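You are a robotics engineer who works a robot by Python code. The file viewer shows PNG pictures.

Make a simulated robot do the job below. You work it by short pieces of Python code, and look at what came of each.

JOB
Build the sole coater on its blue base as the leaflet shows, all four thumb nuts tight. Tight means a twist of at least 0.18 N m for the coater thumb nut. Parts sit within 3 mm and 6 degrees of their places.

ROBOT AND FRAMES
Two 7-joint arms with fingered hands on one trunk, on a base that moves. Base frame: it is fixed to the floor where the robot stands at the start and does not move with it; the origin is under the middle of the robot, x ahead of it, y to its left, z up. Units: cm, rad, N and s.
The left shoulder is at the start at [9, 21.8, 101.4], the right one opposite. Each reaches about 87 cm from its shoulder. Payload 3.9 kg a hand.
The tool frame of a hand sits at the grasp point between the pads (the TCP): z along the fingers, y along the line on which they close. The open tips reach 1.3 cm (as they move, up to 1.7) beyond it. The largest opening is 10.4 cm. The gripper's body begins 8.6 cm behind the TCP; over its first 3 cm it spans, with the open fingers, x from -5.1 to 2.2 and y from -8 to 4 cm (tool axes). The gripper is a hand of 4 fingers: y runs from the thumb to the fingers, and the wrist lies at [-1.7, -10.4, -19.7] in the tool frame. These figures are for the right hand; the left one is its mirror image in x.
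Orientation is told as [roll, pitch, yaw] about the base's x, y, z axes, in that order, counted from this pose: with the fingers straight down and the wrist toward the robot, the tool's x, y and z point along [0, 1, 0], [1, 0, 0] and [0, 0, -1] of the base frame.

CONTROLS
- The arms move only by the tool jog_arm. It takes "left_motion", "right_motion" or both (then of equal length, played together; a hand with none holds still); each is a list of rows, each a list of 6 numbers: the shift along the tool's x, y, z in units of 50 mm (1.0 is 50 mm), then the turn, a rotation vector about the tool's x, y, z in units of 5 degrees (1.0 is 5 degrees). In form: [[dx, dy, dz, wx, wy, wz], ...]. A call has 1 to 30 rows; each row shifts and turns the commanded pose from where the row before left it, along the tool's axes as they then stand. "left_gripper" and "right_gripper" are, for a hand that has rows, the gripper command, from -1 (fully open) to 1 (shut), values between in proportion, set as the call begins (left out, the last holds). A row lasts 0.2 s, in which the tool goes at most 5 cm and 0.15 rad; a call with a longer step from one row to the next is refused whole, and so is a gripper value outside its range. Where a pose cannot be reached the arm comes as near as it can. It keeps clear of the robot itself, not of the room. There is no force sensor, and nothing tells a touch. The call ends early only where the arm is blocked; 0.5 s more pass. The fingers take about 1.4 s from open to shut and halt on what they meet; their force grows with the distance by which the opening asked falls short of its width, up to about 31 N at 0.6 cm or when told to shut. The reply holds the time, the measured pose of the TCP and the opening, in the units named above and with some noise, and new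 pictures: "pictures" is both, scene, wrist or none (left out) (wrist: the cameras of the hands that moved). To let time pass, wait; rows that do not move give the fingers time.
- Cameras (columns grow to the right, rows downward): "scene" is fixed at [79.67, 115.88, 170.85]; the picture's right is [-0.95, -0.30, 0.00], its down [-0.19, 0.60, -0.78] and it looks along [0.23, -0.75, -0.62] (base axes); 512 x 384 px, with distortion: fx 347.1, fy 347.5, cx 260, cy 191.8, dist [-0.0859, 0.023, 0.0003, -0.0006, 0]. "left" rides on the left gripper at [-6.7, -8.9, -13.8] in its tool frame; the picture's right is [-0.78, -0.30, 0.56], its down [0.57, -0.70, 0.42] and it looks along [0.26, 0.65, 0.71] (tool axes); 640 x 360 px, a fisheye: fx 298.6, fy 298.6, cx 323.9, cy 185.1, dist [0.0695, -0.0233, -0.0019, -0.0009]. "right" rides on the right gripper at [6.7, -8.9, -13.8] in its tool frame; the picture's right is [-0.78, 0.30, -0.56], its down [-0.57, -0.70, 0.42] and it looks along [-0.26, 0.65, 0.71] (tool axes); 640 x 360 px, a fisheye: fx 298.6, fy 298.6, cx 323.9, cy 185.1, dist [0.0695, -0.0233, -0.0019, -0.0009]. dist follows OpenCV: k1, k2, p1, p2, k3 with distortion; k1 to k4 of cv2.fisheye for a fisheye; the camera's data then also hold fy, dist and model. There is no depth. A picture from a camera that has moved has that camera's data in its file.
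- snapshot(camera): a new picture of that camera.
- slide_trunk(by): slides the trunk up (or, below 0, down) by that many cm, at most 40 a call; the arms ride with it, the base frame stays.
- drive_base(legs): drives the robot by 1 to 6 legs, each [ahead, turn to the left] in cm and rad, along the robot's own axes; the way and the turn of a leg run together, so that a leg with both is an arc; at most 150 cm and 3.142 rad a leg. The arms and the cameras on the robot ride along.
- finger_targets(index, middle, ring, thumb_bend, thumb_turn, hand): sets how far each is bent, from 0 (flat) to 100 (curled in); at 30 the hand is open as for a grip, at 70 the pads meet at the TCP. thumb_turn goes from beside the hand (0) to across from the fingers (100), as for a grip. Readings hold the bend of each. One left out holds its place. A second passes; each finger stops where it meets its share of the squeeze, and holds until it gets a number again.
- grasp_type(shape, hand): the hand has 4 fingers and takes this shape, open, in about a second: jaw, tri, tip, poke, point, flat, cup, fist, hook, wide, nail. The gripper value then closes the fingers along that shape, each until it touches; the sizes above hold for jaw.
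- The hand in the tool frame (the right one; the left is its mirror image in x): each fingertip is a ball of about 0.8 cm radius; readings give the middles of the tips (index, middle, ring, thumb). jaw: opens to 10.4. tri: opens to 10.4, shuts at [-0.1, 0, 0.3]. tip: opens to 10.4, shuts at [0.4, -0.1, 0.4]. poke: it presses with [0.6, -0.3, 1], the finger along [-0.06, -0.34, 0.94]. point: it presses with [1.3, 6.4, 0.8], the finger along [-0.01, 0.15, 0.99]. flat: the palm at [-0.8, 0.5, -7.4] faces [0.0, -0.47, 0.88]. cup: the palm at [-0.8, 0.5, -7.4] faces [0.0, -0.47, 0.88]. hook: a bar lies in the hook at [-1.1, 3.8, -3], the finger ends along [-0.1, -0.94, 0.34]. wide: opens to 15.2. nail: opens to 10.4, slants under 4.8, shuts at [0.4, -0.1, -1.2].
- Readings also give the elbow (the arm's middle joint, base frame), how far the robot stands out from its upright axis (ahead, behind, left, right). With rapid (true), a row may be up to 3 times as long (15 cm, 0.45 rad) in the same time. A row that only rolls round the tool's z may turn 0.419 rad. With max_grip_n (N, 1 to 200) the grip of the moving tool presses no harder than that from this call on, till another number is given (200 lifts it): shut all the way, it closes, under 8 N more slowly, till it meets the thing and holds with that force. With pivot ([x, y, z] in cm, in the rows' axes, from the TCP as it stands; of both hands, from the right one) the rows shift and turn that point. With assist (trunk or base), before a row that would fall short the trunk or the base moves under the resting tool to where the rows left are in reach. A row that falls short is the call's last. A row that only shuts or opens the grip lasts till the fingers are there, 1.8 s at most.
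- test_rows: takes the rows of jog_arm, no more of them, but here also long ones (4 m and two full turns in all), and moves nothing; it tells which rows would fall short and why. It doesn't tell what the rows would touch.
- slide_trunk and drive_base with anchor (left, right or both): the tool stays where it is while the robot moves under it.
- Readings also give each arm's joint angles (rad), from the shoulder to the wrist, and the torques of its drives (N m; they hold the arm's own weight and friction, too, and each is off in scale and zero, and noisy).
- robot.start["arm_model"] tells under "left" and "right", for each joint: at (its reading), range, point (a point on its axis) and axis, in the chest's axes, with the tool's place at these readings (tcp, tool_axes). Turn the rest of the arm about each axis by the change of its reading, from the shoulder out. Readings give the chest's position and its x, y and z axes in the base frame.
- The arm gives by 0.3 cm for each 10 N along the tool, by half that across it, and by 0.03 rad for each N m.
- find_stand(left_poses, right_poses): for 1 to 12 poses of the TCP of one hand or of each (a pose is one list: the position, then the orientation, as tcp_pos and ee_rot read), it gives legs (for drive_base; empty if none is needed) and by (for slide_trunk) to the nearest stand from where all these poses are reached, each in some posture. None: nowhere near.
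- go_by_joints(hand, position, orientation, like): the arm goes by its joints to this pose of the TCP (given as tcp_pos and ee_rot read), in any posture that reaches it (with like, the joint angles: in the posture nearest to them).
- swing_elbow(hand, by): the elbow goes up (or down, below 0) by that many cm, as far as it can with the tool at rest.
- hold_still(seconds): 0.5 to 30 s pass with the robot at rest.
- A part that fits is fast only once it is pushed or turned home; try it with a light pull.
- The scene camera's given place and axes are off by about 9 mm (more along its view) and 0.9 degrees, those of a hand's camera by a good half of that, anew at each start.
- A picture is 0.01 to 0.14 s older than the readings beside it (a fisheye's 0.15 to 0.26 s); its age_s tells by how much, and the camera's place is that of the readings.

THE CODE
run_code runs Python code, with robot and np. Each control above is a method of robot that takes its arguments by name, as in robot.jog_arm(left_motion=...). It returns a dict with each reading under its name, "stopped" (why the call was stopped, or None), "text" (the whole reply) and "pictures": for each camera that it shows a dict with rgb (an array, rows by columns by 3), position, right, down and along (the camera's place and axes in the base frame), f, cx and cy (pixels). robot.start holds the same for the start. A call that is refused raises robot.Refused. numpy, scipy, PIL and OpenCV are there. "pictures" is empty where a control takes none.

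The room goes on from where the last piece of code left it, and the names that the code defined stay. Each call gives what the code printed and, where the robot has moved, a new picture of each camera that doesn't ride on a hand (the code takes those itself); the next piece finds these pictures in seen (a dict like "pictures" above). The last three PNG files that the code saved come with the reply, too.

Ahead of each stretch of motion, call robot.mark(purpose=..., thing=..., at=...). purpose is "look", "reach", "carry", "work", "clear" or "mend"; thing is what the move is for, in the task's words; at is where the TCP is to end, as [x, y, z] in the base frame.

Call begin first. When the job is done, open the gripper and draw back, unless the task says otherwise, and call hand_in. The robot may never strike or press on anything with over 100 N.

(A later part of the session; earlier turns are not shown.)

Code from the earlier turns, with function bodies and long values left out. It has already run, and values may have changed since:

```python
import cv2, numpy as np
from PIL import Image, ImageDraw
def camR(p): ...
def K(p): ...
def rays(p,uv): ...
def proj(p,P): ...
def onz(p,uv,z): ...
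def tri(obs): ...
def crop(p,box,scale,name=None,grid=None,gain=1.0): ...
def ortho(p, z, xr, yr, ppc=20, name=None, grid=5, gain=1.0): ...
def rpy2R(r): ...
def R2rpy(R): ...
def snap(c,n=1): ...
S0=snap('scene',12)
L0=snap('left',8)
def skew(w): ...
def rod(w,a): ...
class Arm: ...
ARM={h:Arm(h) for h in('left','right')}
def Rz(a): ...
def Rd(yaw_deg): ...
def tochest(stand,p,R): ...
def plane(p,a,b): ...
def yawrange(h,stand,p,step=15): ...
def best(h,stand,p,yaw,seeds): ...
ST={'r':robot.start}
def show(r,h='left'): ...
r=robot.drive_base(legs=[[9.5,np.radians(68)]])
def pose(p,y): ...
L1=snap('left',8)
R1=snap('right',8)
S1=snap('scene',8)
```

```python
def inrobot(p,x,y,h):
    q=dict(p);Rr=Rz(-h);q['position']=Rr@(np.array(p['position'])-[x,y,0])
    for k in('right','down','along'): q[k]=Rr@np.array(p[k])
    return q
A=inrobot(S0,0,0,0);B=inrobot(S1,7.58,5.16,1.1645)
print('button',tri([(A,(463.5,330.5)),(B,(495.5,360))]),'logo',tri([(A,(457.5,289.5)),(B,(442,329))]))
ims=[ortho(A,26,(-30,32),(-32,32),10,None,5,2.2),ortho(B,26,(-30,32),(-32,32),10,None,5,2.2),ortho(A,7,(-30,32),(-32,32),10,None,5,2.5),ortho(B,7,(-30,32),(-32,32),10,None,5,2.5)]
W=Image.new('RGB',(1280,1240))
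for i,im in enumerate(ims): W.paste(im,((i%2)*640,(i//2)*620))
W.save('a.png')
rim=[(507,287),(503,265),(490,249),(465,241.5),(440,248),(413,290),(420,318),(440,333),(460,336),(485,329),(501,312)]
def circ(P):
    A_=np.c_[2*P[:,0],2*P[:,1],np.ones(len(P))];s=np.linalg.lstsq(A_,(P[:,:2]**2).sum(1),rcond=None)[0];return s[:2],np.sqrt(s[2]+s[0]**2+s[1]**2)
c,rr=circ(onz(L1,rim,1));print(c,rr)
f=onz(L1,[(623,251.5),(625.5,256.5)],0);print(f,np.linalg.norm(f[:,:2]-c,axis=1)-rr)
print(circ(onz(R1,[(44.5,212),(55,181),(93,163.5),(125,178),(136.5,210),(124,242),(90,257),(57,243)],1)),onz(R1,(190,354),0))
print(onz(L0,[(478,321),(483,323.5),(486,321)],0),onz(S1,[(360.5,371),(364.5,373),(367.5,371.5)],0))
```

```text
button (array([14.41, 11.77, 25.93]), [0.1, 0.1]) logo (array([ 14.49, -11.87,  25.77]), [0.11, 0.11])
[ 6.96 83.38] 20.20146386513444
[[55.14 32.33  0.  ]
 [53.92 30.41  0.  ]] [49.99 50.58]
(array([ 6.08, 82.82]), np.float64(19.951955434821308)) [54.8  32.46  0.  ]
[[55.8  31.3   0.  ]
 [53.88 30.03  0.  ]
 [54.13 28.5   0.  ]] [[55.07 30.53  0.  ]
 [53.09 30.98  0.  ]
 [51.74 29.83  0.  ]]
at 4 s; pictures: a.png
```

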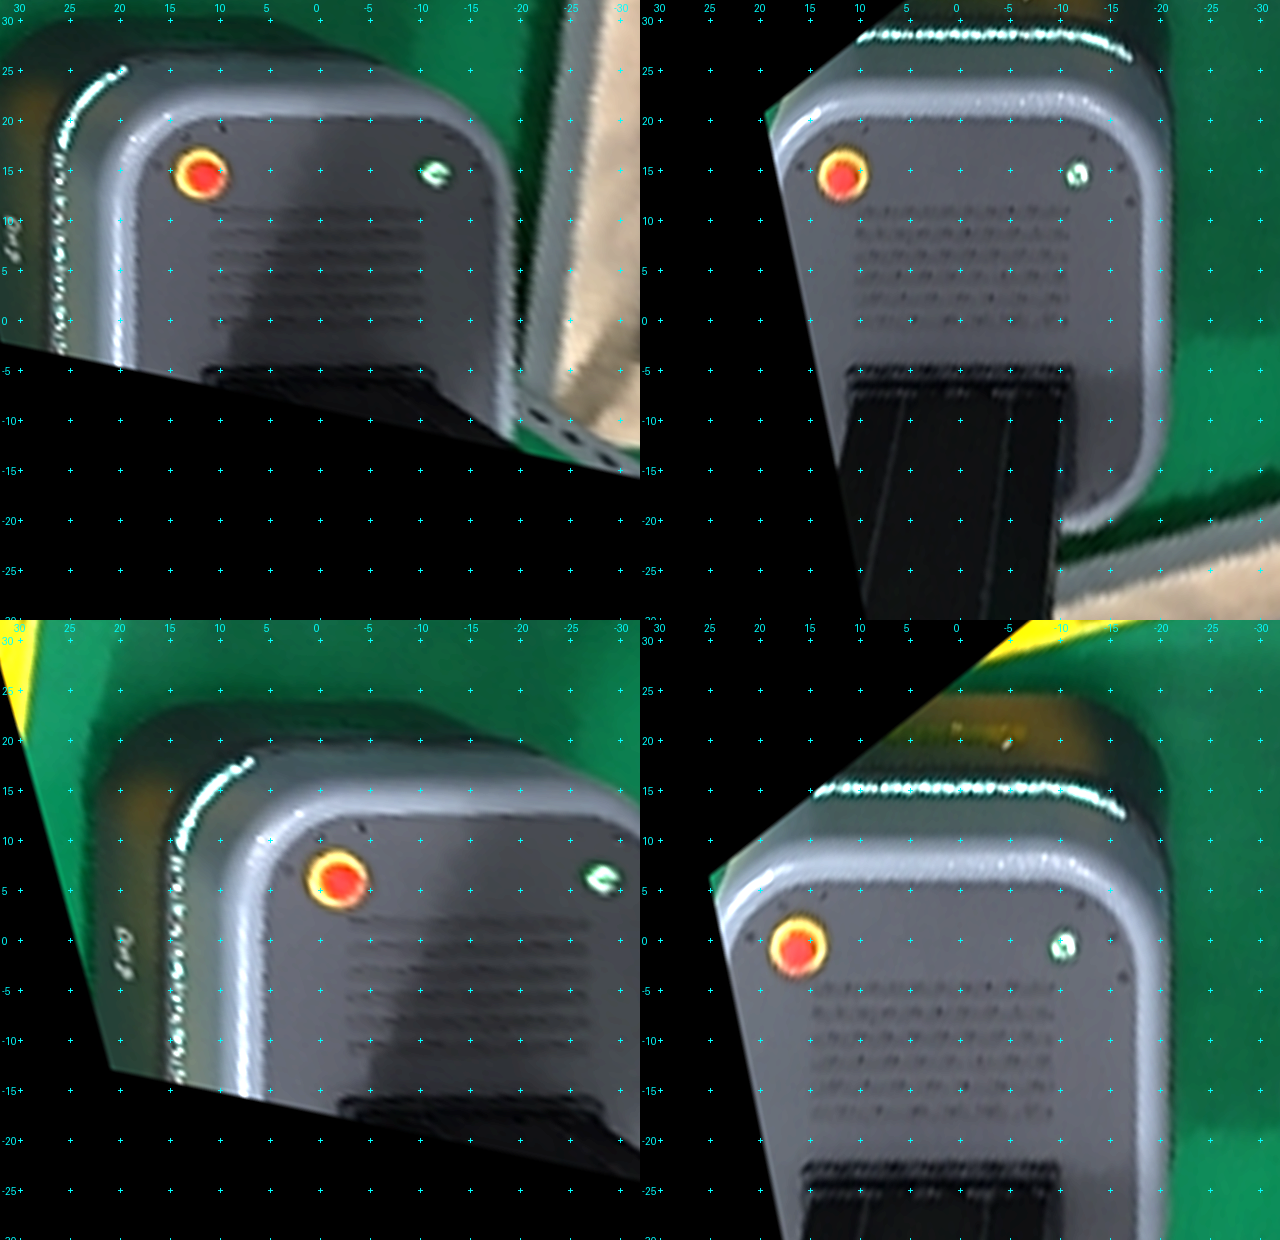

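```python
def nullscan(h,pc,Rc,q0,n=40,step=.08):
    a=ARM[h];q,e,er=a.ik(pc,Rc,q0,it=100)
    if e>.2 or er>.01: return []
    out=[q]
    for sg in(1,-1):
        qq=q.copy();prev=None;lst=[]
        for i in range(n):
            t,R_,Ps,As=a.fk(qq);J=np.r_[np.cross(As,t-Ps).T/30,As.T]
            v=np.linalg.svd(J)[2][-1]
            if prev is None: v=v*sg*np.sign(v[2])
            elif v@prev<0: v=-v
            prev=v;q2=qq+step*v
            if (q2<a.rg[:,0]+.03).any() or (q2>a.rg[:,1]-.03).any(): break
            qq,e,er=a.ik(pc,Rc,q2,it=10);lst.append(qq)
        out=(lst[::-1]+out) if sg==1 else out+lst
    return out
for pc,y in(((54,10,-12),0),((58,10,-12),20),((54,10,-12),-25)):
    print(pc,y)
    for q in nullscan('left',np.array(pc,float),Rd(y),ARM['left'].q0)[::5]:
        t,R_,Ps,As=ARM['left'].fk(q);print('  ',q,'elbow',Ps[3],'p3',Ps[2],'wr',Ps[5])
# base path simulation
def simlegs(s,legs,n=20):
    x,y,h=s;o=[(x,y,h)]
    for d,a in legs:
        for i in range(n):
            x+=d/n*np.cos(h+a/n/2);y+=d/n*np.sin(h+a/n/2);h+=a/n;o.append((x,y,h))
    return np.array(o)
def bdist(s,p):
    v=Rz(-s[2])[:2,:2]@(np.array(p)-s[:2]);d=np.abs(v)-[24.3-11,21.8-11];return np.linalg.norm(np.maximum(d,0))+min(d.max(),0)-11
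def clear(o):
    fan=min(bdist(s,(6.5,83))-20 for s in o)
    st=min(bdist(s,p) for s in o for p in[(54.3,31.5),(53.3,30.3),(62,29.5),(70,29.5),(78,29.5),(85,31.5)])
    be=min(bdist(s,(102.2+.122*(y-60),y)) for s in o[::2] for y in range(20,100,3))
    return round(fan,1),round(st,1),round(be,1)
s0=(7.58,5.16,1.1645)
for L_,hh in((22,47),(18,50),(14,52),(10,54)):
    o=simlegs(s0,[(-8,0),(L_,0),(14,np.radians(hh-66.7)),(50,0)]);print(L_,hh,clear(o),o[60],o[-1])
```

```text
(54, 10, -12) 0
   [ 0.74  0.55 -0.5   2.19  0.5  -1.96  0.93] elbow [ 29.5   33.32 -16.01] p3 [14.06 26.02 -4.74] wr [43.55 11.68  7.65]
   [ 0.84  0.78 -0.62  2.22  0.7  -1.83  1.11] elbow [ 29.83  38.01 -11.07] p3 [14.24 27.42 -3.09] wr [43.55 11.68  7.65]
   [ 0.98  0.98 -0.77  2.25  0.87 -1.68  1.25] elbow [29.59 41.32 -5.12] p3 [14.27 28.37 -1.07] wr [43.55 11.69  7.66]
   [ 1.18  1.14 -0.98  2.28  0.99 -1.52  1.35] elbow [28.94 42.96  0.84] p3 [14.19 28.78  1.02] wr [43.55 11.68  7.65]
   [ 1.41  1.25 -1.23  2.29  1.07 -1.38  1.43] elbow [28.08 43.28  6.06] p3 [14.01 28.76  2.95] wr [43.55 11.69  7.66]
   [ 1.66  1.3  -1.5   2.3   1.12 -1.24  1.49] elbow [27.18 42.74 10.54] p3 [13.73 28.47  4.68] wr [43.55 11.69  7.66]
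   [ 1.91  1.3  -1.77  2.31  1.16 -1.12  1.54] elbow [26.21 41.56 14.59] p3 [13.35 27.99  6.28] wr [43.55 11.69  7.66]
   [ 2.16  1.26 -2.04  2.3   1.2  -0.98  1.6 ] elbow [25.11 39.67 18.56] p3 [12.84 27.3   7.82] wr [43.55 11.69  7.66]
   [ 2.4   1.16 -2.29  2.3   1.25 -0.82  1.66] elbow [23.76 36.73 22.61] p3 [12.21 26.3   9.33] wr [43.55 11.69  7.66]
   [ 2.6   1.01 -2.51  2.29  1.3  -0.63  1.73] elbow [22.09 32.34 26.52] p3 [11.46 24.88 10.71] wr [43.56 11.69  7.66]
(58, 10, -12) 20
   [ 0.98  0.7  -0.73  2.02  0.62 -1.96  1.38] elbow [32.72 34.91 -9.21] p3 [15.33 26.54 -2.39] wr [47.61  8.01  7.65]
   [ 1.13  0.87 -0.9   2.06  0.82 -1.83  1.53] elbow [32.75 37.77 -3.68] p3 [15.43 27.36 -0.46] wr [47.6   8.02  7.66]
   [ 1.32  1.01 -1.12  2.08  0.97 -1.68  1.64] elbow [32.29 39.19  2.08] p3 [15.36 27.7   1.61] wr [47.61  8.01  7.66]
   [ 1.55  1.09 -1.36  2.1   1.09 -1.54  1.72] elbow [31.48 39.32  7.48] p3 [15.14 27.63  3.61] wr [47.61  8.01  7.66]
   [ 1.79  1.12 -1.62  2.11  1.18 -1.39  1.78] elbow [30.45 38.43 12.39] p3 [14.78 27.23  5.48] wr [47.61  8.01  7.66]
   [ 2.03  1.1  -1.88  2.11  1.27 -1.24  1.83] elbow [29.2  36.6  16.97] p3 [14.27 26.55  7.23] wr [47.61  8.01  7.66]
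   [ 2.26  1.02 -2.13  2.11  1.36 -1.07  1.88] elbow [27.66 33.69 21.31] p3 [13.61 25.55  8.86] wr [47.61  8.01  7.66]
   [ 2.46  0.89 -2.35  2.11  1.47 -0.88  1.91] elbow [25.77 29.45 25.2 ] p3 [12.81 24.16 10.28] wr [47.61  8.01  7.66]
(54, 10, -12) -25
   [ 0.64  0.22 -0.23  2.14  0.44 -1.97  0.27] elbow [ 27.62  25.69 -20.95] p3 [13.34 23.59 -6.45] wr [45.24 15.94  7.65]
   [ 0.66  0.46 -0.32  2.18  0.65 -1.86  0.45] elbow [ 28.1   31.96 -18.42] p3 [13.5  25.52 -5.61] wr [45.24 15.94  7.65]
   [ 0.72  0.71 -0.42  2.21  0.84 -1.7   0.6 ] elbow [ 28.15  37.61 -14.11] p3 [13.57 27.24 -4.19] wr [45.24 15.94  7.65]
   [ 0.82  0.95 -0.56  2.23  0.99 -1.52  0.73] elbow [27.75 41.9  -8.43] p3 [13.53 28.51 -2.31] wr [45.24 15.94  7.65]
   [ 0.98  1.15 -0.75  2.25  1.11 -1.34  0.82] elbow [27.01 44.37 -2.36] p3 [13.44 29.2  -0.24] wr [45.24 15.94  7.65]
   [ 1.19  1.29 -1.    2.27  1.19 -1.18  0.89] elbow [26.18 45.22  3.04] p3 [13.31 29.37  1.7 ] wr [45.24 15.94  7.65]
   [ 1.43  1.37 -1.26  2.28  1.24 -1.04  0.94] elbow [25.41 45.09  7.45] p3 [13.15 29.21  3.39] wr [45.24 15.94  7.65]
   [ 1.68  1.4  -1.54  2.28  1.27 -0.92  0.98] elbow [24.71 44.39 11.19] p3 [12.94 28.87  4.9 ] wr [45.24 15.94  7.65]
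   [ 1.94  1.39 -1.83  2.28  1.3  -0.81  1.02] elbow [24.02 43.22 14.66] p3 [12.64 28.4   6.33] wr [45.24 15.94  7.65]
   [ 2.19  1.34 -2.1   2.28  1.33 -0.68  1.06] elbow [23.27 41.42 18.22] p3 [12.23 27.74  7.74] wr [45.24 15.94  7.65]
   [ 2.42  1.24 -2.36  2.27  1.36 -0.53  1.11] elbow [22.37 38.6  22.06] p3 [11.74 26.79  9.18] wr [45.24 15.94  7.65]
22 47 (np.float64(5.0), np.float64(1.5), np.float64(20.2)) [20.73 29.69  0.82] [54.81 66.27  0.82]
18 50 (np.float64(4.1), np.float64(2.0), np.float64(24.1)) [18.85 26.22  0.87] [50.97 64.54  0.87]
14 52 (np.float64(3.6), np.float64(2.1), np.float64(27.1)) [17.06 22.69  0.91] [47.83 62.1   0.91]
10 54 (np.float64(2.8), np.float64(2.4), np.float64(30.2)) [15.28 19.14  0.94] [44.65 59.6   0.94]
at 4 s; pictures: none, as the robot has not moved
```

```python
print('rail',tri([(R1,(300,32)),(L1,(395,18))]))
n1,d1=plane(L0,(155,305),(155,358));n2,d2=plane(R1,(293,36),(411,110))
for x in(60,90,120):
    print(x,np.linalg.solve([[n1[1],n1[2]],[n2[1],n2[2]]],[d1-n1[0]*x,d2-n2[0]*x]))
def Rp(yaw,pitch=0,roll=0): return rpy2R(np.radians([roll,pitch,yaw]))
for pc,y,pt in(((62,10,2),-15,-40),):
    for q in nullscan('left',np.array(pc,float),Rp(y,pt),ARM['left'].q0)[::4]:
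        t,R_,Ps,As=ARM['left'].fk(q);print('  ',q,'elbow',Ps[3],'p3',Ps[2],'wr',Ps[5])
```

```text
rail (array([ 53.58, 111.09,  88.4 ]), [0.05, 0.05])
60 [145.84  66.72]
90 [133.54  71.63]
120 [121.24  76.54]
   [ 0.72 -0.33  0.02  2.12 -0.17 -1.44 -0.14] elbow [ 26.02  10.66 -19.51] p3 [12.96 18.86 -6.06] wr [42.5  16.96 10.33]
   [ 0.68 -0.12 -0.08  2.14 -0.06 -1.45  0.04] elbow [ 27.19  16.3  -20.83] p3 [13.28 20.64 -6.47] wr [42.5  16.96 10.33]
   [ 0.67  0.1  -0.17  2.16  0.05 -1.42  0.23] elbow [ 28.05  22.27 -20.86] p3 [13.52 22.51 -6.45] wr [42.5  16.96 10.33]
   [ 0.67  0.32 -0.25  2.18  0.15 -1.38  0.42] elbow [ 28.51  28.21 -19.52] p3 [13.65 24.35 -6.  ] wr [42.5  16.96 10.33]
   [ 0.69  0.54 -0.33  2.2   0.25 -1.32  0.6 ] elbow [ 28.55  33.75 -16.88] p3 [13.67 26.05 -5.12] wr [42.5  16.97 10.34]
   [ 0.74  0.76 -0.43  2.21  0.32 -1.24  0.78] elbow [ 28.15  38.53 -13.08] p3 [13.58 27.5  -3.87] wr [42.5  16.97 10.34]
   [ 0.8   0.96 -0.54  2.23  0.37 -1.15  0.96] elbow [27.37 42.23 -8.49] p3 [13.4  28.6  -2.35] wr [42.5  16.97 10.34]
   [ 0.91  1.14 -0.68  2.24  0.41 -1.06  1.13] elbow [26.36 44.66 -3.64] p3 [13.17 29.29 -0.72] wr [42.5  16.97 10.34]
   [ 1.05  1.28 -0.86  2.25  0.41 -0.98  1.28] elbow [25.31 45.9   0.85] p3 [12.95 29.59  0.85] wr [42.5  16.97 10.34]
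   [ 1.22  1.38 -1.06  2.26  0.4  -0.91  1.41] elbow [24.36 46.3   4.62] p3 [12.75 29.62  2.24] wr [42.5  16.97 10.34]
   [ 1.41  1.44 -1.28  2.26  0.38 -0.85  1.52] elbow [23.56 46.22  7.68] p3 [12.56 29.5   3.45] wr [42.5  16.97 10.34]
   [ 1.61  1.48 -1.5   2.26  0.35 -0.8   1.62] elbow [22.88 45.87 10.28] p3 [12.36 29.29  4.53] wr [42.5  16.97 10.34]
   [ 1.81  1.49 -1.72  2.26  0.31 -0.76  1.72] elbow [22.25 45.32 12.62] p3 [12.13 29.02  5.53] wr [42.5  16.97 10.34]
   [ 2.    1.48 -1.95  2.25  0.27 -0.72  1.82] elbow [21.65 44.58 14.87] p3 [11.85 28.69  6.49] wr [42.5  16.97 10.35]
   [ 2.19  1.45 -2.16  2.23  0.22 -0.67  1.94] elbow [21.02 43.58 17.17] p3 [11.52 28.3   7.43] wr [42.5  16.97 10.35]
   [ 2.37  1.4  -2.37  2.22  0.15 -0.63  2.07] elbow [20.36 42.22 19.6 ] p3 [11.14 27.8   8.38] wr [42.5  16.97 10.35]
at 4 s; pictures: none, as the robot has not moved
```

```python
qt=np.array([0.67,0.1,-0.17,2.16,0.05,-1.42,0.23])
for s_ in np.linspace(0,1,6):
    t,R_,Ps,As=ARM['left'].fk(ARM['left'].q0*(1-s_)+qt*s_);print(t,Ps[3],Ps[5])
robot.mark(purpose='mend',thing='left arm, tucked in to pass the fan',at=[20,58,102])
r=robot.drive_base(legs=[[-7,0]]);show(r)
def chestT(r): return np.array(r['chest position']),np.array(r['chest axes']).T
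c,Rc=chestT(r)
p=c+Rc@np.array([62,10,2.]);Rt=Rc@Rp(-15,-40)
r=robot.go_by_joints(hand='left',position=list(p),orientation=list(R2rpy(Rt)),like=list(qt));show(r)
print(r['stands out'],r['left_elbow'])
L2=snap('left',4);R2=snap('right',4)
crop(L2,(0,0,640,360),2,'a.png',None,1.3);crop(R2,(0,0,640,360),2,'b.png',None,1.3)
```

```text
[54.12 27.19 17.19] [28.5  42.4   8.03] [43.66 28.84 36.84]
[59.09 21.35 12.01] [32.14 39.36  2.49] [46.77 23.76 30.47]
[61.88 15.75  7.65] [33.91 35.79 -3.88] [47.65 19.95 24.32]
[62.91 11.35  4.67] [ 33.7   31.7  -10.35] [46.86 17.57 18.89]
[62.79  9.16  3.09] [ 31.64  27.14 -16.2 ] [44.99 16.61 14.29]
[62.02  9.93  2.23] [ 28.1   22.21 -20.81] [42.47 16.9  10.42]
t 5.2 stopped None | base [4.69, -1.29, 1.161] chest [4.91, -1.19, 99.71]
left [1.41, 59.32, 116.83] [ 0.11  0.17 66.63] gap 10.37 jaw q [1.422, 1.178, -0.353, 1.738, 1.344, -2.011, 0.712]
t 7.3 stopped None | base [4.69, -1.29, 1.161] chest [4.89, -1.22, 99.51]
left [20.36, 59.75, 101.6] [  0.34 -39.82  51.39] gap 10.38 jaw q [1.276, 1.396, -1.115, 2.251, 0.408, -0.887, 1.429]
[68.8, 24.1, 52.9, 49.4] [-28.13, 39.12, 105.13]
at 7 s; pictures: scene, a.png, b.png
```

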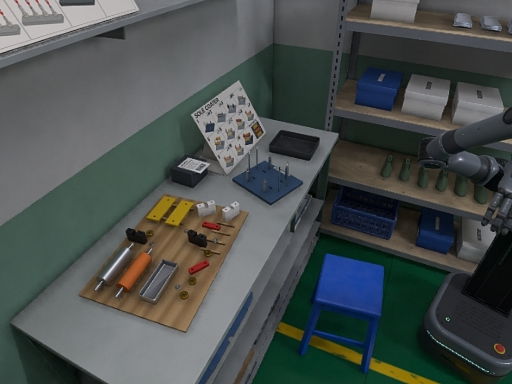

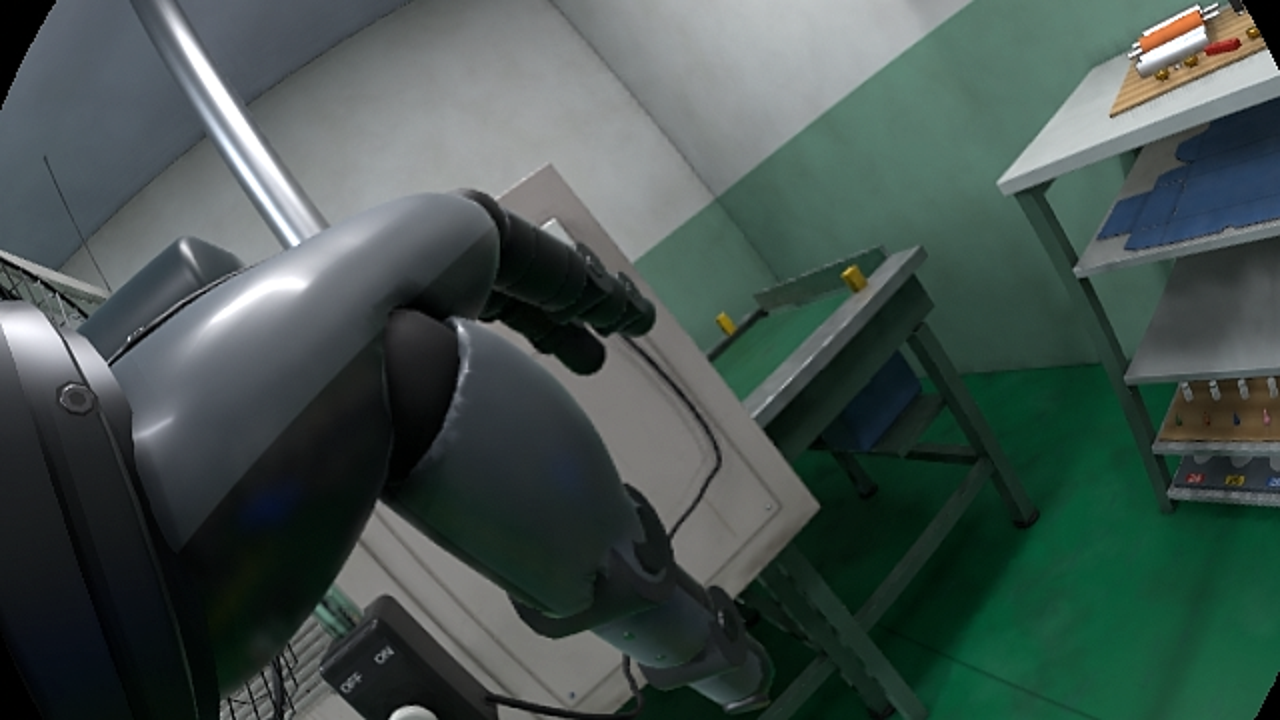

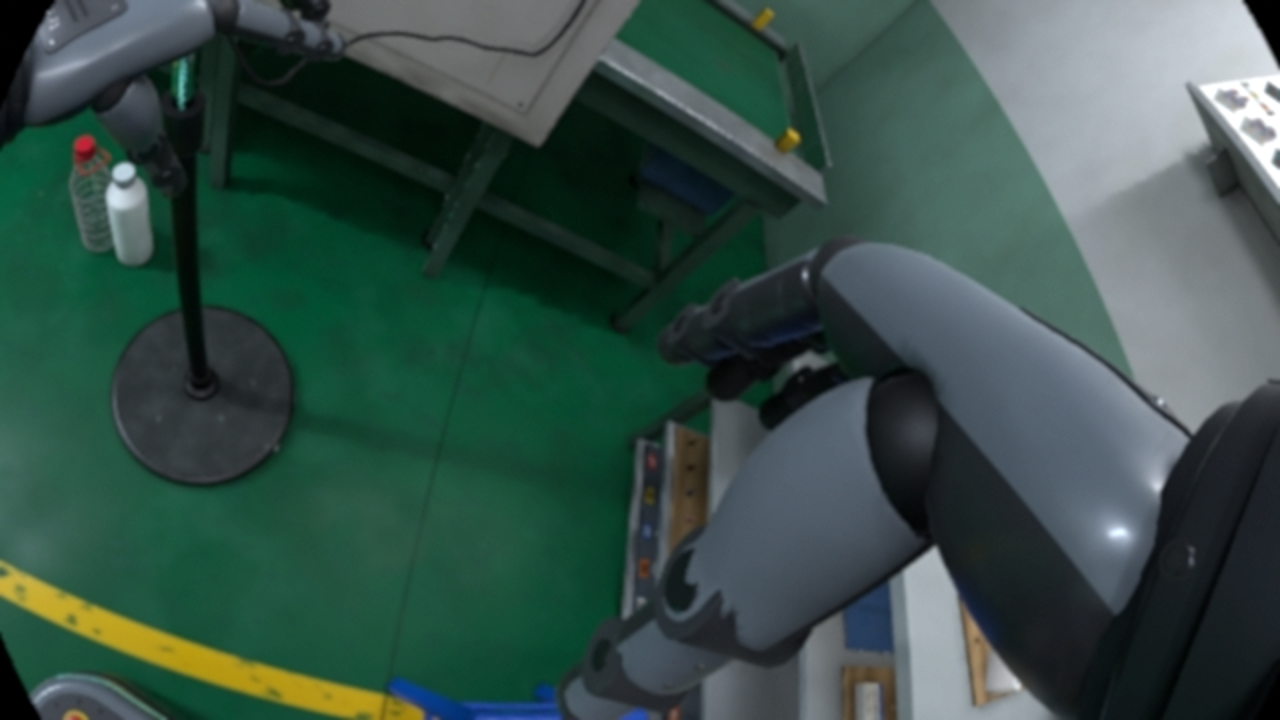

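```python
r=robot.swing_elbow(hand='left',by=-26);show(r)
print(r['stands out'],r['left_elbow'])
print('cord',tri([(R1,(112,57)),(L1,(402,195))]),tri([(R1,(253,36)),(L1,(386,55)),(L2,(360,230)),(R2,(266,27))]),tri([(R1,(180,27)),(L1,(368,135)),(R2,(195,16))]))
from scipy.optimize import minimize
s0=(4.8,-1.25,1.162)
res=[]
for L_ in np.arange(8,34,2):
  for hh in np.arange(42,56,1.):
    o=simlegs(s0,[(L_,0),(14,np.radians(hh)-s0[2]),(55,0)],10)
    fan=min(bdist(s,(6.5,83))-20 for s in o);st=min(bdist(s,p) for s in o for p in[(54.3,31.5),(53.3,30.3)])
    res.append((round(min(fan,st),2),L_,hh,round(fan,1),round(st,1)))
print(sorted(res)[::-1][:8])
```

```text
t 9.7 stopped None | base [4.69, -1.29, 1.161] chest [4.93, -1.31, 99.68]
left [20.27, 59.68, 101.6] [  0.06 -39.76  51.51] gap 10.38 jaw q [0.67, 0.213, -0.208, 2.164, 0.11, -1.403, 0.319]
[68.7, 24.1, 31.8, 49.4] [-6.8, 34.7, 79.13]
cord (array([14.86, 84.72, 81.38]), [0.39, 0.39]) (array([ 43.41, 109.37,  82.67]), [0.79, 1.61, 0.46, 0.52]) (array([ 24.06, 103.76,  79.53]), [0.69, 1.03, 0.46])
[(np.float64(3.27), np.int64(30), np.float64(44.0), np.float64(3.4), np.float64(3.3)), (np.float64(3.17), np.int64(28), np.float64(46.0), np.float64(3.2), np.float64(3.4)), (np.float64(3.15), np.int64(26), np.float64(47.0), np.float64(3.3), np.float64(3.1)), (np.float64(2.97), np.int64(24), np.float64(48.0), np.float64(3.4), np.float64(3.0)), (np.float64(2.95), np.int64(28), np.float64(45.0), np.float64(3.7), np.float64(2.9)), (np.float64(2.93), np.int64(30), np.float64(45.0), np.float64(2.9), np.float64(3.7)), (np.float64(2.86), np.int64(32), np.float64(42.0), np.float64(2.9), np.float64(3.3)), (np.float64(2.85), np.int64(30), np.float64(43.0), np.float64(3.8), np.float64(2.8))]
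at 10 s; pictures: scene
```

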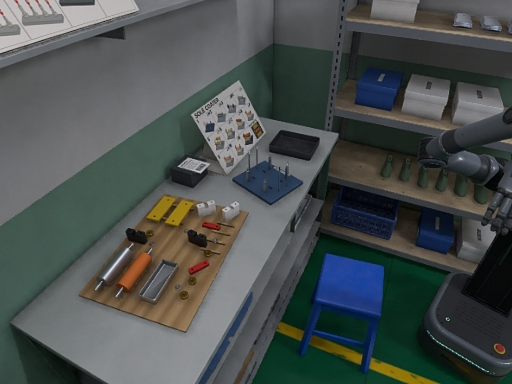

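```python
r=ST['r'];t,R_,Ps,As=ARM['left'].fk(np.array(r['left_joint angles']))
pts=[Ps[1],Ps[2],(Ps[2]+Ps[3])/2,Ps[3],(Ps[3]+Ps[5])/2,Ps[5],Ps[5]*.5+t*.5,t+R_@[3,6,0],t+R_@[0,-6,0]]
obs=[((x,82,119),6.5) for x in(0,4,8.5)]+[((6.5,82,z),6) for z in(90,96,102)]+[((6.5,82,z),2.5) for z in(60,70,80,108)]+[((-9,82+24*np.cos(a),119+24*np.sin(a)),4) for a in np.linspace(0,6.28,40)]+[((14.9,84.7,81),1),((24,104,80),1),((20,94,80),1)]+[((53.5,112,z),1) for z in(80,90,100,110)]
def armclear(o):
    m=(99,)
    for s in o:
        for i,p in enumerate(pts):
            w=Rz(s[2])@p+[s[0],s[1],99.6]
            for c_,r_ in obs:
                d=np.linalg.norm(w-c_)-r_-6.5
                if d<m[0]: m=(round(d,1),i,np.round(c_,1))
    return m
for L_,A_,hh in((27,14,46.5),(21,26,46),(18,32,46),(15,38,46)):
    o=simlegs(s0,[(L_,0),(A_,np.radians(hh)-s0[2]),(50,0)],12)
    fan=min(bdist(s,(6.5,83))-20 for s in o);st=min(bdist(s,p) for s in o for p in[(54.3,31.5),(53.3,30.3)])
    print(L_,A_,hh,round(fan,1),round(st,1),armclear(o),o[24])
```

```text
27 14 46.5 3.3 3.3 (np.float64(-1.6), 3, array([ 53.5, 112. ,  80. ])) [23.21 35.15  0.81]
21 26 46 3.5 3.1 (np.float64(-1.1), 3, array([ 53.5, 112. ,  80. ])) [27.5  39.53  0.8 ]
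18 32 46 3.3 3.1 (np.float64(-1.0), 3, array([ 53.5, 112. ,  80. ])) [29.62 41.74  0.8 ]
15 38 46 3.1 3.1 (np.float64(-0.9), 3, array([ 53.5, 112. ,  80. ])) [31.74 43.96  0.8 ]
at 10 s; pictures: none, as the robot has not moved
```

```python
for St,A2,h2 in((18,24,5),(20,20,5),(22,16,5),(16,26,5)):
    o=simlegs(s0,[(21,0),(26,np.radians(46)-s0[2]),(St,0),(A2,np.radians(h2-46))],12)
    print(St,A2,h2,clear(o),armclear(o),o[-1])
robot.mark(purpose='reach',thing='sole coater parts (drive between fan and stool to the bench)',at=[118,80,102])
r=robot.drive_base(legs=[[21,0],[20,float(np.radians(46)-s0[2])*20/26]]);show(r)
print(simlegs(s0,[[21,0],[20,float(np.radians(46)-s0[2])*20/26]])[-1])
R3=snap('right',4);L3=snap('left',4)
crop(R3,(0,0,640,360),2,'b.png',None,1.3);crop(L3,(0,0,640,360),2,'a.png',None,1.3)
```

```text
18 24 5 (np.float64(1.6), np.float64(3.1), np.float64(14.8)) (np.float64(5.6), 4, array([ 6.5, 82. , 96. ])) [61.21 62.6   0.09]
20 20 5 (np.float64(1.4), np.float64(3.1), np.float64(16.9)) (np.float64(5.6), 4, array([ 6.5, 82. , 96. ])) [59.07 62.35  0.09]
22 16 5 (np.float64(1.1), np.float64(3.1), np.float64(19.0)) (np.float64(5.6), 4, array([ 6.5, 82. , 96. ])) [56.92 62.1   0.09]
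16 26 5 (np.float64(1.7), np.float64(3.1), np.float64(14.3)) (np.float64(5.6), 4, array([ 6.5, 82. , 96. ])) [61.59 62.    0.09]
t 13.1 stopped None | base [23.47, 34.44, 0.883] chest [23.43, 34.81, 99.81]
left [54.99, 89.15, 101.66] [ -0.06 -40.05  35.58] gap 10.38 jaw q [0.667, 0.215, -0.209, 2.168, 0.11, -1.4, 0.323]
[23.52 35.05  0.89]
at 13 s; pictures: scene, b.png, a.png
```

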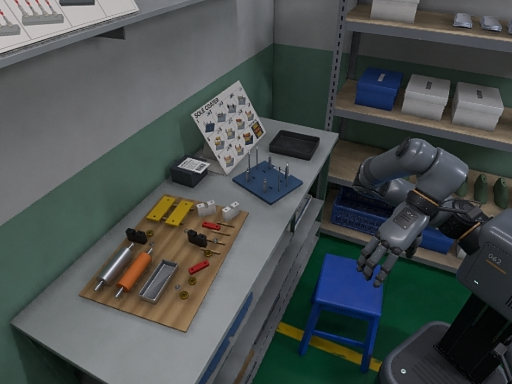

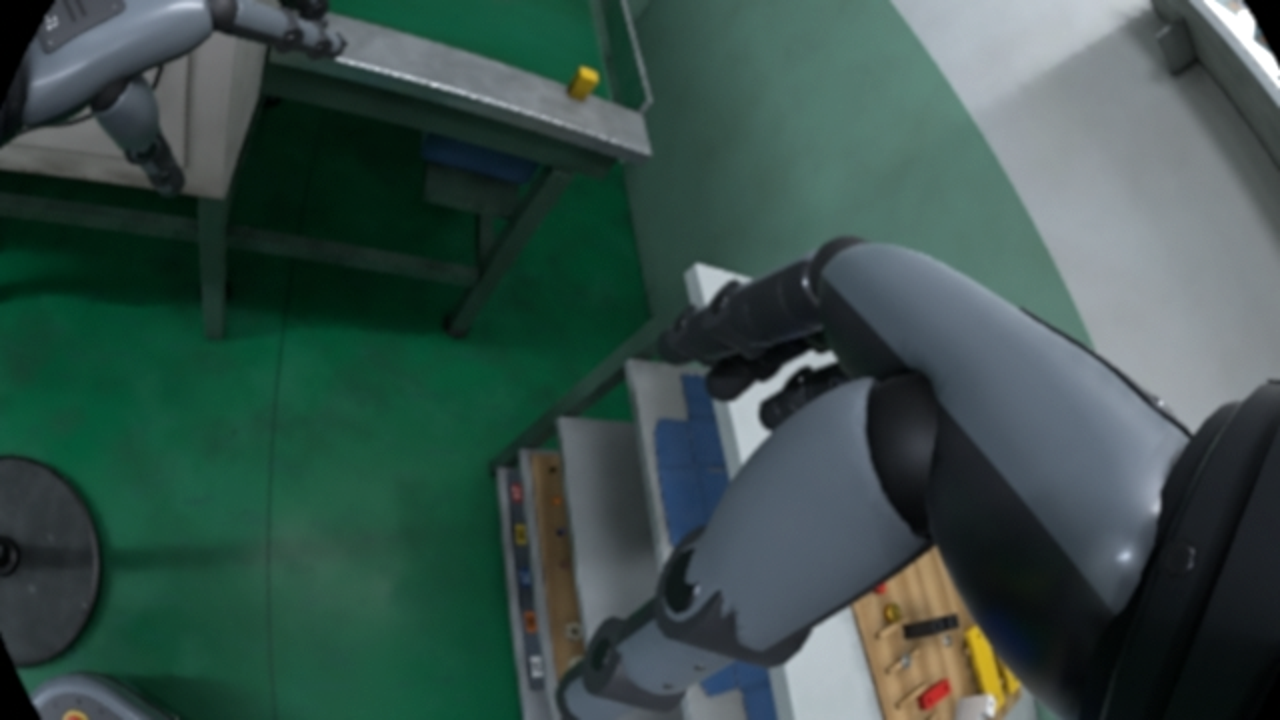

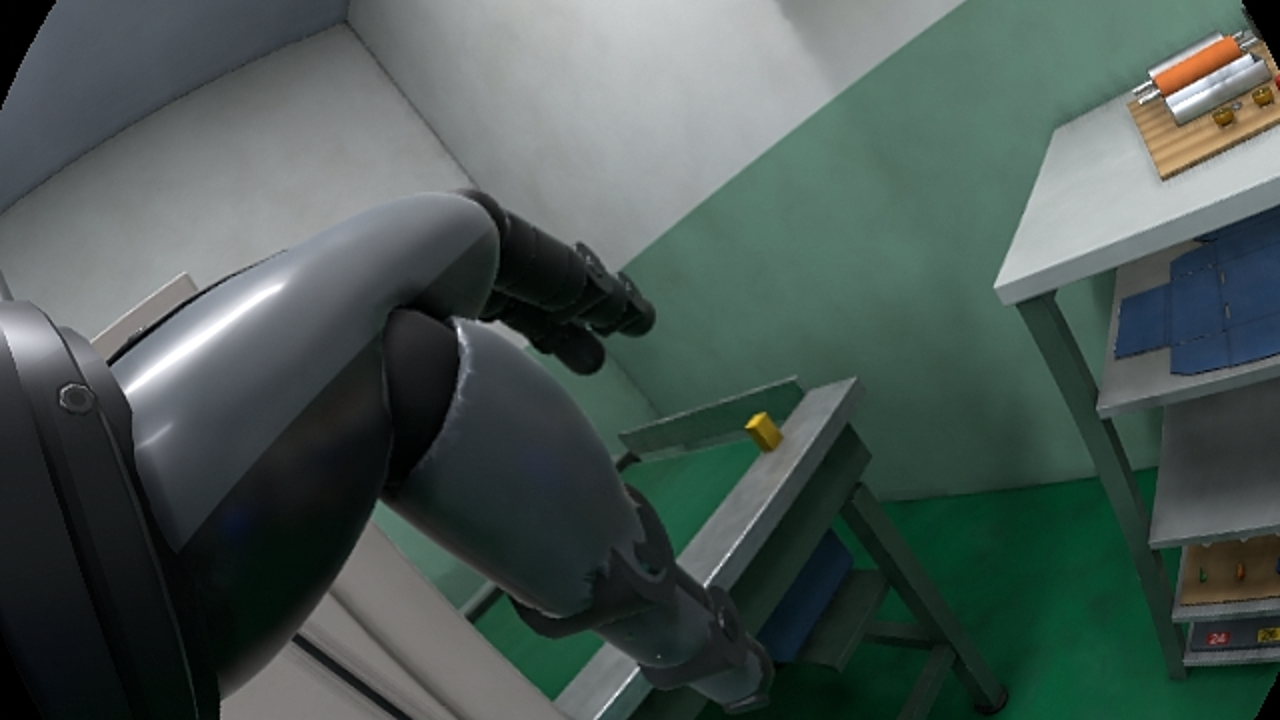

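```python
s1=(23.45,34.7,0.883)
res=[]
for h1 in(45,46,47,48,49):
  for St in(16,20,24,28):
    for A2 in(16,22,28):
        legs=[(6,np.radians(h1)-s1[2]),(St,0),(A2,np.radians(0-h1))]
        o=simlegs(s1,legs,8);fan=min(bdist(s,(6.5,83))-20 for s in o);st=min(bdist(s,p) for s in o for p in[(54.3,31.5),(53.3,30.3)])
        res.append((round(min(fan,st),2),h1,St,A2,round(fan,1),round(st,1),np.round(o[-1],1).tolist()))
res.sort(reverse=True)
for x in res[:14]: print(x)
```

```text
(np.float64(2.69), 46, 28, 28, np.float64(2.7), np.float64(2.9), [72.0, 70.0, -0.0])
(np.float64(2.57), 45, 28, 28, np.float64(3.1), np.float64(2.6), [72.5, 69.4, 0.0])
(np.float64(2.57), 45, 28, 22, np.float64(2.8), np.float64(2.6), [67.1, 67.1, 0.0])
(np.float64(2.56), 45, 24, 28, np.float64(2.6), np.float64(2.6), [69.7, 66.6, 0.0])
(np.float64(2.41), 45, 28, 16, np.float64(2.4), np.float64(2.6), [61.7, 64.9, 0.0])
(np.float64(2.34), 45, 20, 28, np.float64(2.3), np.float64(2.6), [66.8, 63.7, 0.0])
(np.float64(2.3), 46, 28, 22, np.float64(2.3), np.float64(2.9), [66.6, 67.7, -0.0])
(np.float64(2.28), 45, 24, 22, np.float64(2.3), np.float64(2.6), [64.3, 64.3, 0.0])
(np.float64(2.2), 47, 28, 28, np.float64(2.2), np.float64(3.1), [71.5, 70.6, -0.0])
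(np.float64(2.19), 45, 16, 28, np.float64(2.2), np.float64(2.6), [64.0, 60.9, 0.0])
(np.float64(2.12), 46, 24, 28, np.float64(2.1), np.float64(2.9), [69.2, 67.1, -0.0])
(np.float64(1.98), 46, 20, 28, np.float64(2.0), np.float64(2.9), [66.4, 64.2, -0.0])
(np.float64(1.94), 45, 20, 22, np.float64(1.9), np.float64(2.6), [61.4, 61.5, 0.0])
(np.float64(1.93), 46, 28, 16, np.float64(1.9), np.float64(2.9), [61.2, 65.4, -0.0])
at 13 s; pictures: none, as the robot has not moved
```

```python
legs=[[6,float(np.radians(45.3)-s1[2])],[24,0],[19.5,float(np.radians(5-45.3))]]
o=simlegs(s1,legs);print(clear(o),o[-1],armclear(o))
r=robot.drive_base(legs=legs);show(r)
R4=snap('right',6);L4=snap('left',6)
if r['stopped'] is None:
    r=robot.slide_trunk(by=29);show(r)
R5=snap('right',6);L5=snap('left',6)
crop(R4,(0,0,640,360),2,'b.png',None,1.3);crop(L4,(0,0,640,360),2,'a.png',None,1.3);crop(R5,(0,0,640,360),2,'c.png',None,1.3)
```

```text
(np.float64(2.1), np.float64(2.7), np.float64(14.6)) [61.64 64.33  0.09] (np.float64(6.5), 3, array([14.9, 84.7, 81. ]))
t 19.8 stopped stopped in leg 2: the robot was blocked; the commanded pose is now the measured one | base [33.42, 44.93, 0.793] chest [33.17, 45.04, 99.72]
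left [69.67, 96.31, 101.57] [  0.   -39.99  30.37] gap 10.38 jaw q [0.667, 0.215, -0.209, 2.166, 0.11, -1.4, 0.323]
at 20 s; pictures: scene, b.png, a.png, c.png
```

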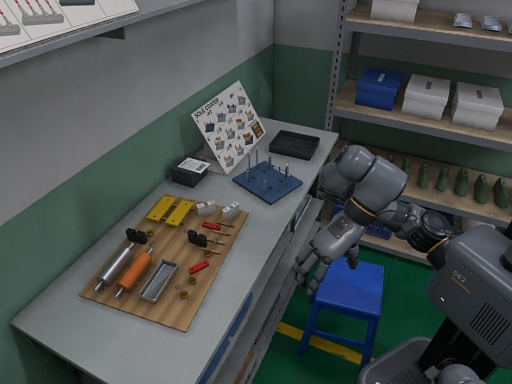

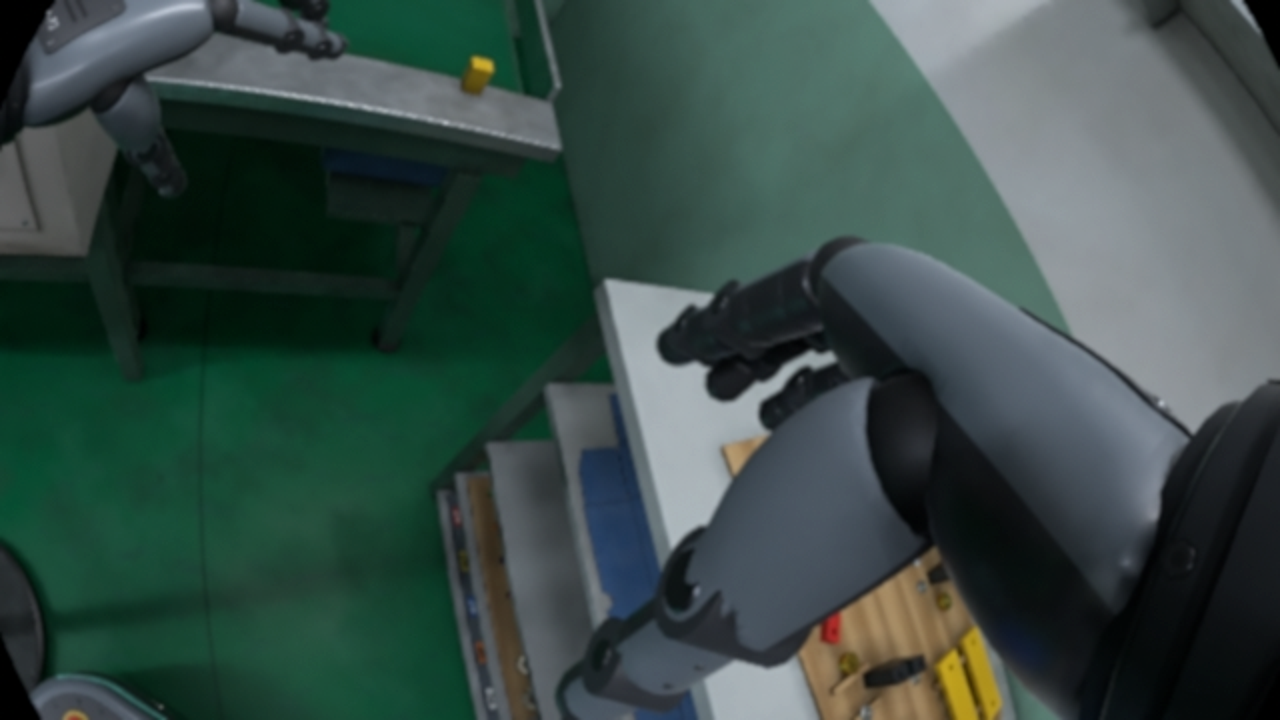

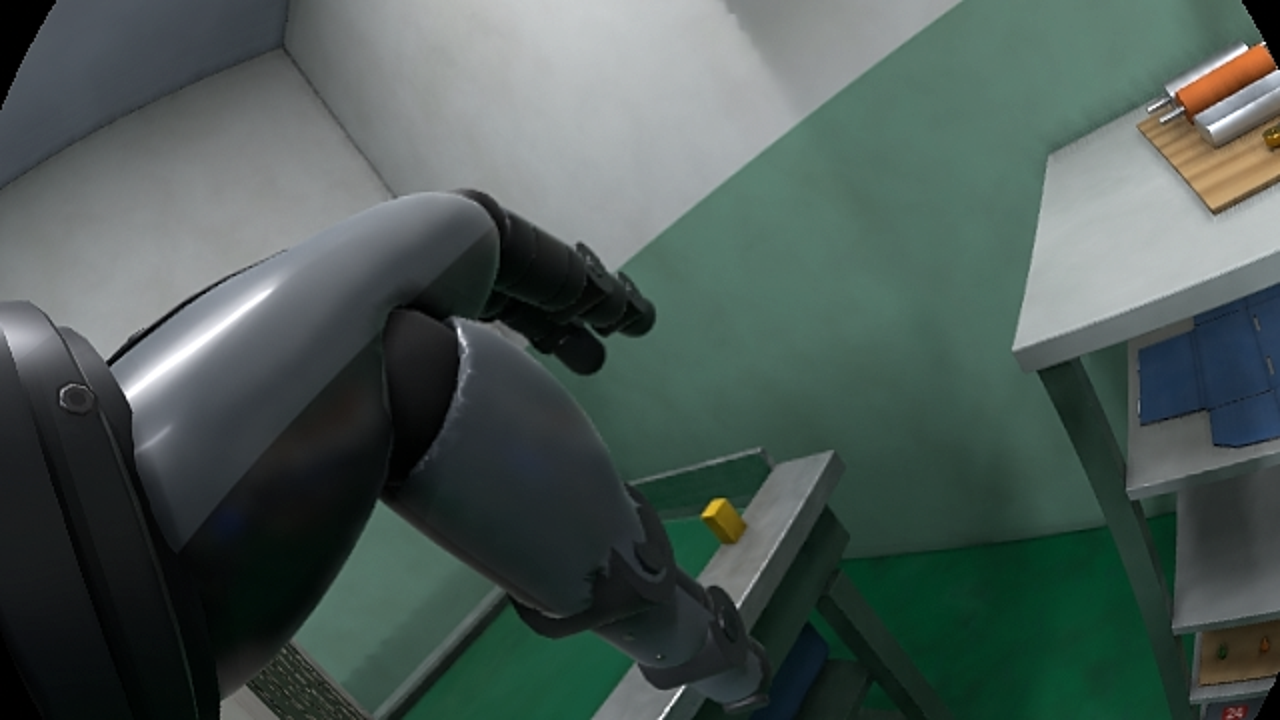

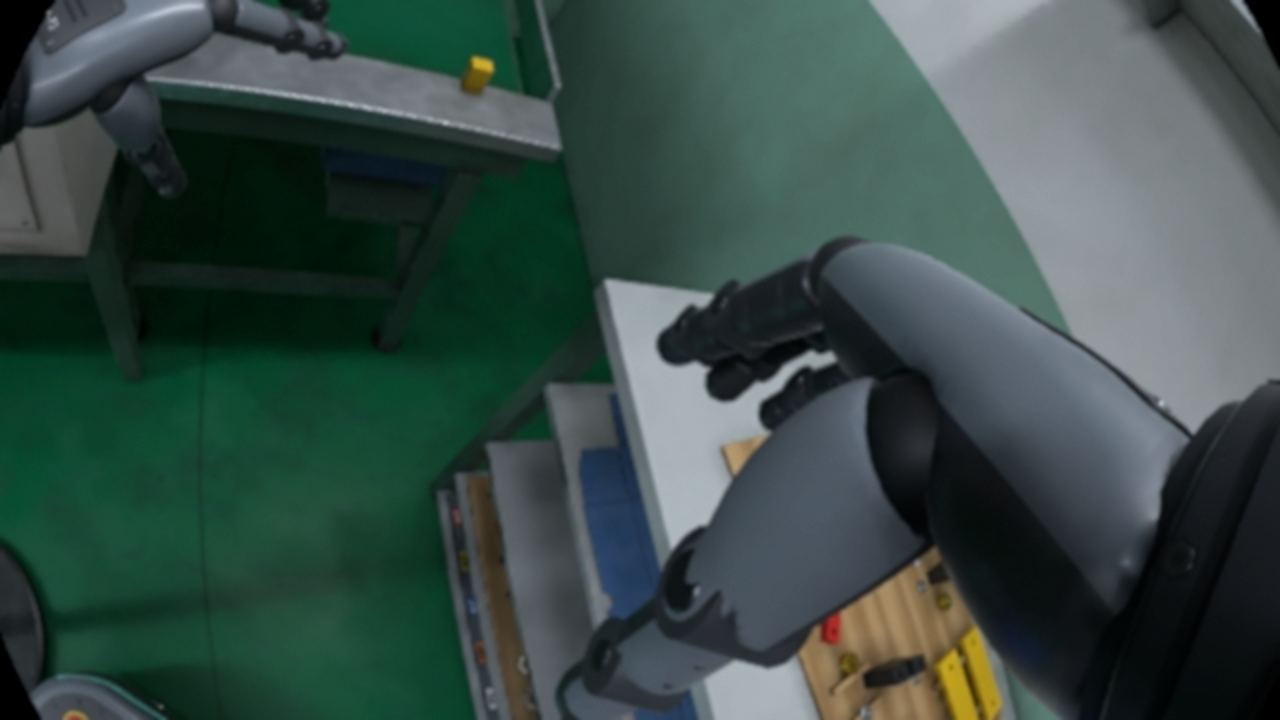

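```python
print(r['text'])
S2=snap('scene',8)
a=crop(S0,(280,240,440,384),4.2,None,10,2.0);b=crop(S2,(280,240,440,384),4.2,None,10,2.0)
W=Image.new('RGB',(a.width*2,a.height));W.paste(a,(0,0));W.paste(b,(a.width,0));W.save('a.png')
d=np.abs(S2['rgb'].astype(int)-S0['rgb'].astype(int)).astype(np.uint8);crop(d,(280,240,440,384),6,'b.png',10,4)
crop(R4,(0,250,130,360),8,'c.png',10,2)
```

```text
time_s: 19.8
left_tcp_pos: [69.67, 96.31, 101.57]
left_ee_rot: [0.0, -0.698, 0.53]
left_finger_gap: 10.38
left_shape: jaw
left_bend: [30.0, 30.0, 30.0, 30.0, 98.0]
left_fingertips: [[-1.14, 5.84, 0.32], [1.05, 6.03, 0.37], [3.56, 6.03, -0.01], [0.01, -5.93, 0.05]]
left_joint angles: [0.667, 0.215, -0.209, 2.166, 0.11, -1.4, 0.323]
left_joint torques: [14.74, 2.58, 2.27, 2.86, -0.61, 1.39, 0.03]
left_elbow: [35.05, 82.95, 79.32]
right_tcp_pos: [79.5, 69.27, 113.19]
right_ee_rot: [-0.001, 0.002, 0.792]
right_finger_gap: 10.38
right_shape: jaw
right_bend: [30.0, 30.0, 30.0, 30.0, 98.0]
right_fingertips: [[1.16, 5.84, 0.27], [-1.11, 6.03, 0.43], [-3.47, 5.96, -0.04], [0.02, -5.98, 0.06]]
right_joint angles: [1.614, 1.218, -0.611, 1.639, -1.716, 1.89, -2.414]
right_joint torques: [12.32, 4.21, 6.86, -1.27, -0.11, -0.76, 0.05]
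right_elbow: [82.2, 35.42, 111.13]
trunk travel left (down, up): [-45.0, 49.0]
robot x, y, heading: [33.42, 44.93, 0.793]
stands out: [68.7, 24.0, 31.8, 49.5]
chest position: [33.17, 45.04, 99.72]
chest axes: [[0.7019, 0.7122, -0.0005], [-0.7122, 0.7019, 0.0001], [0.0004, 0.0003, 1.0]]
stopped in leg 2: the robot was blocked; the commanded pose is now the measured one
at 20 s; pictures: a.png, b.png, c.png
```

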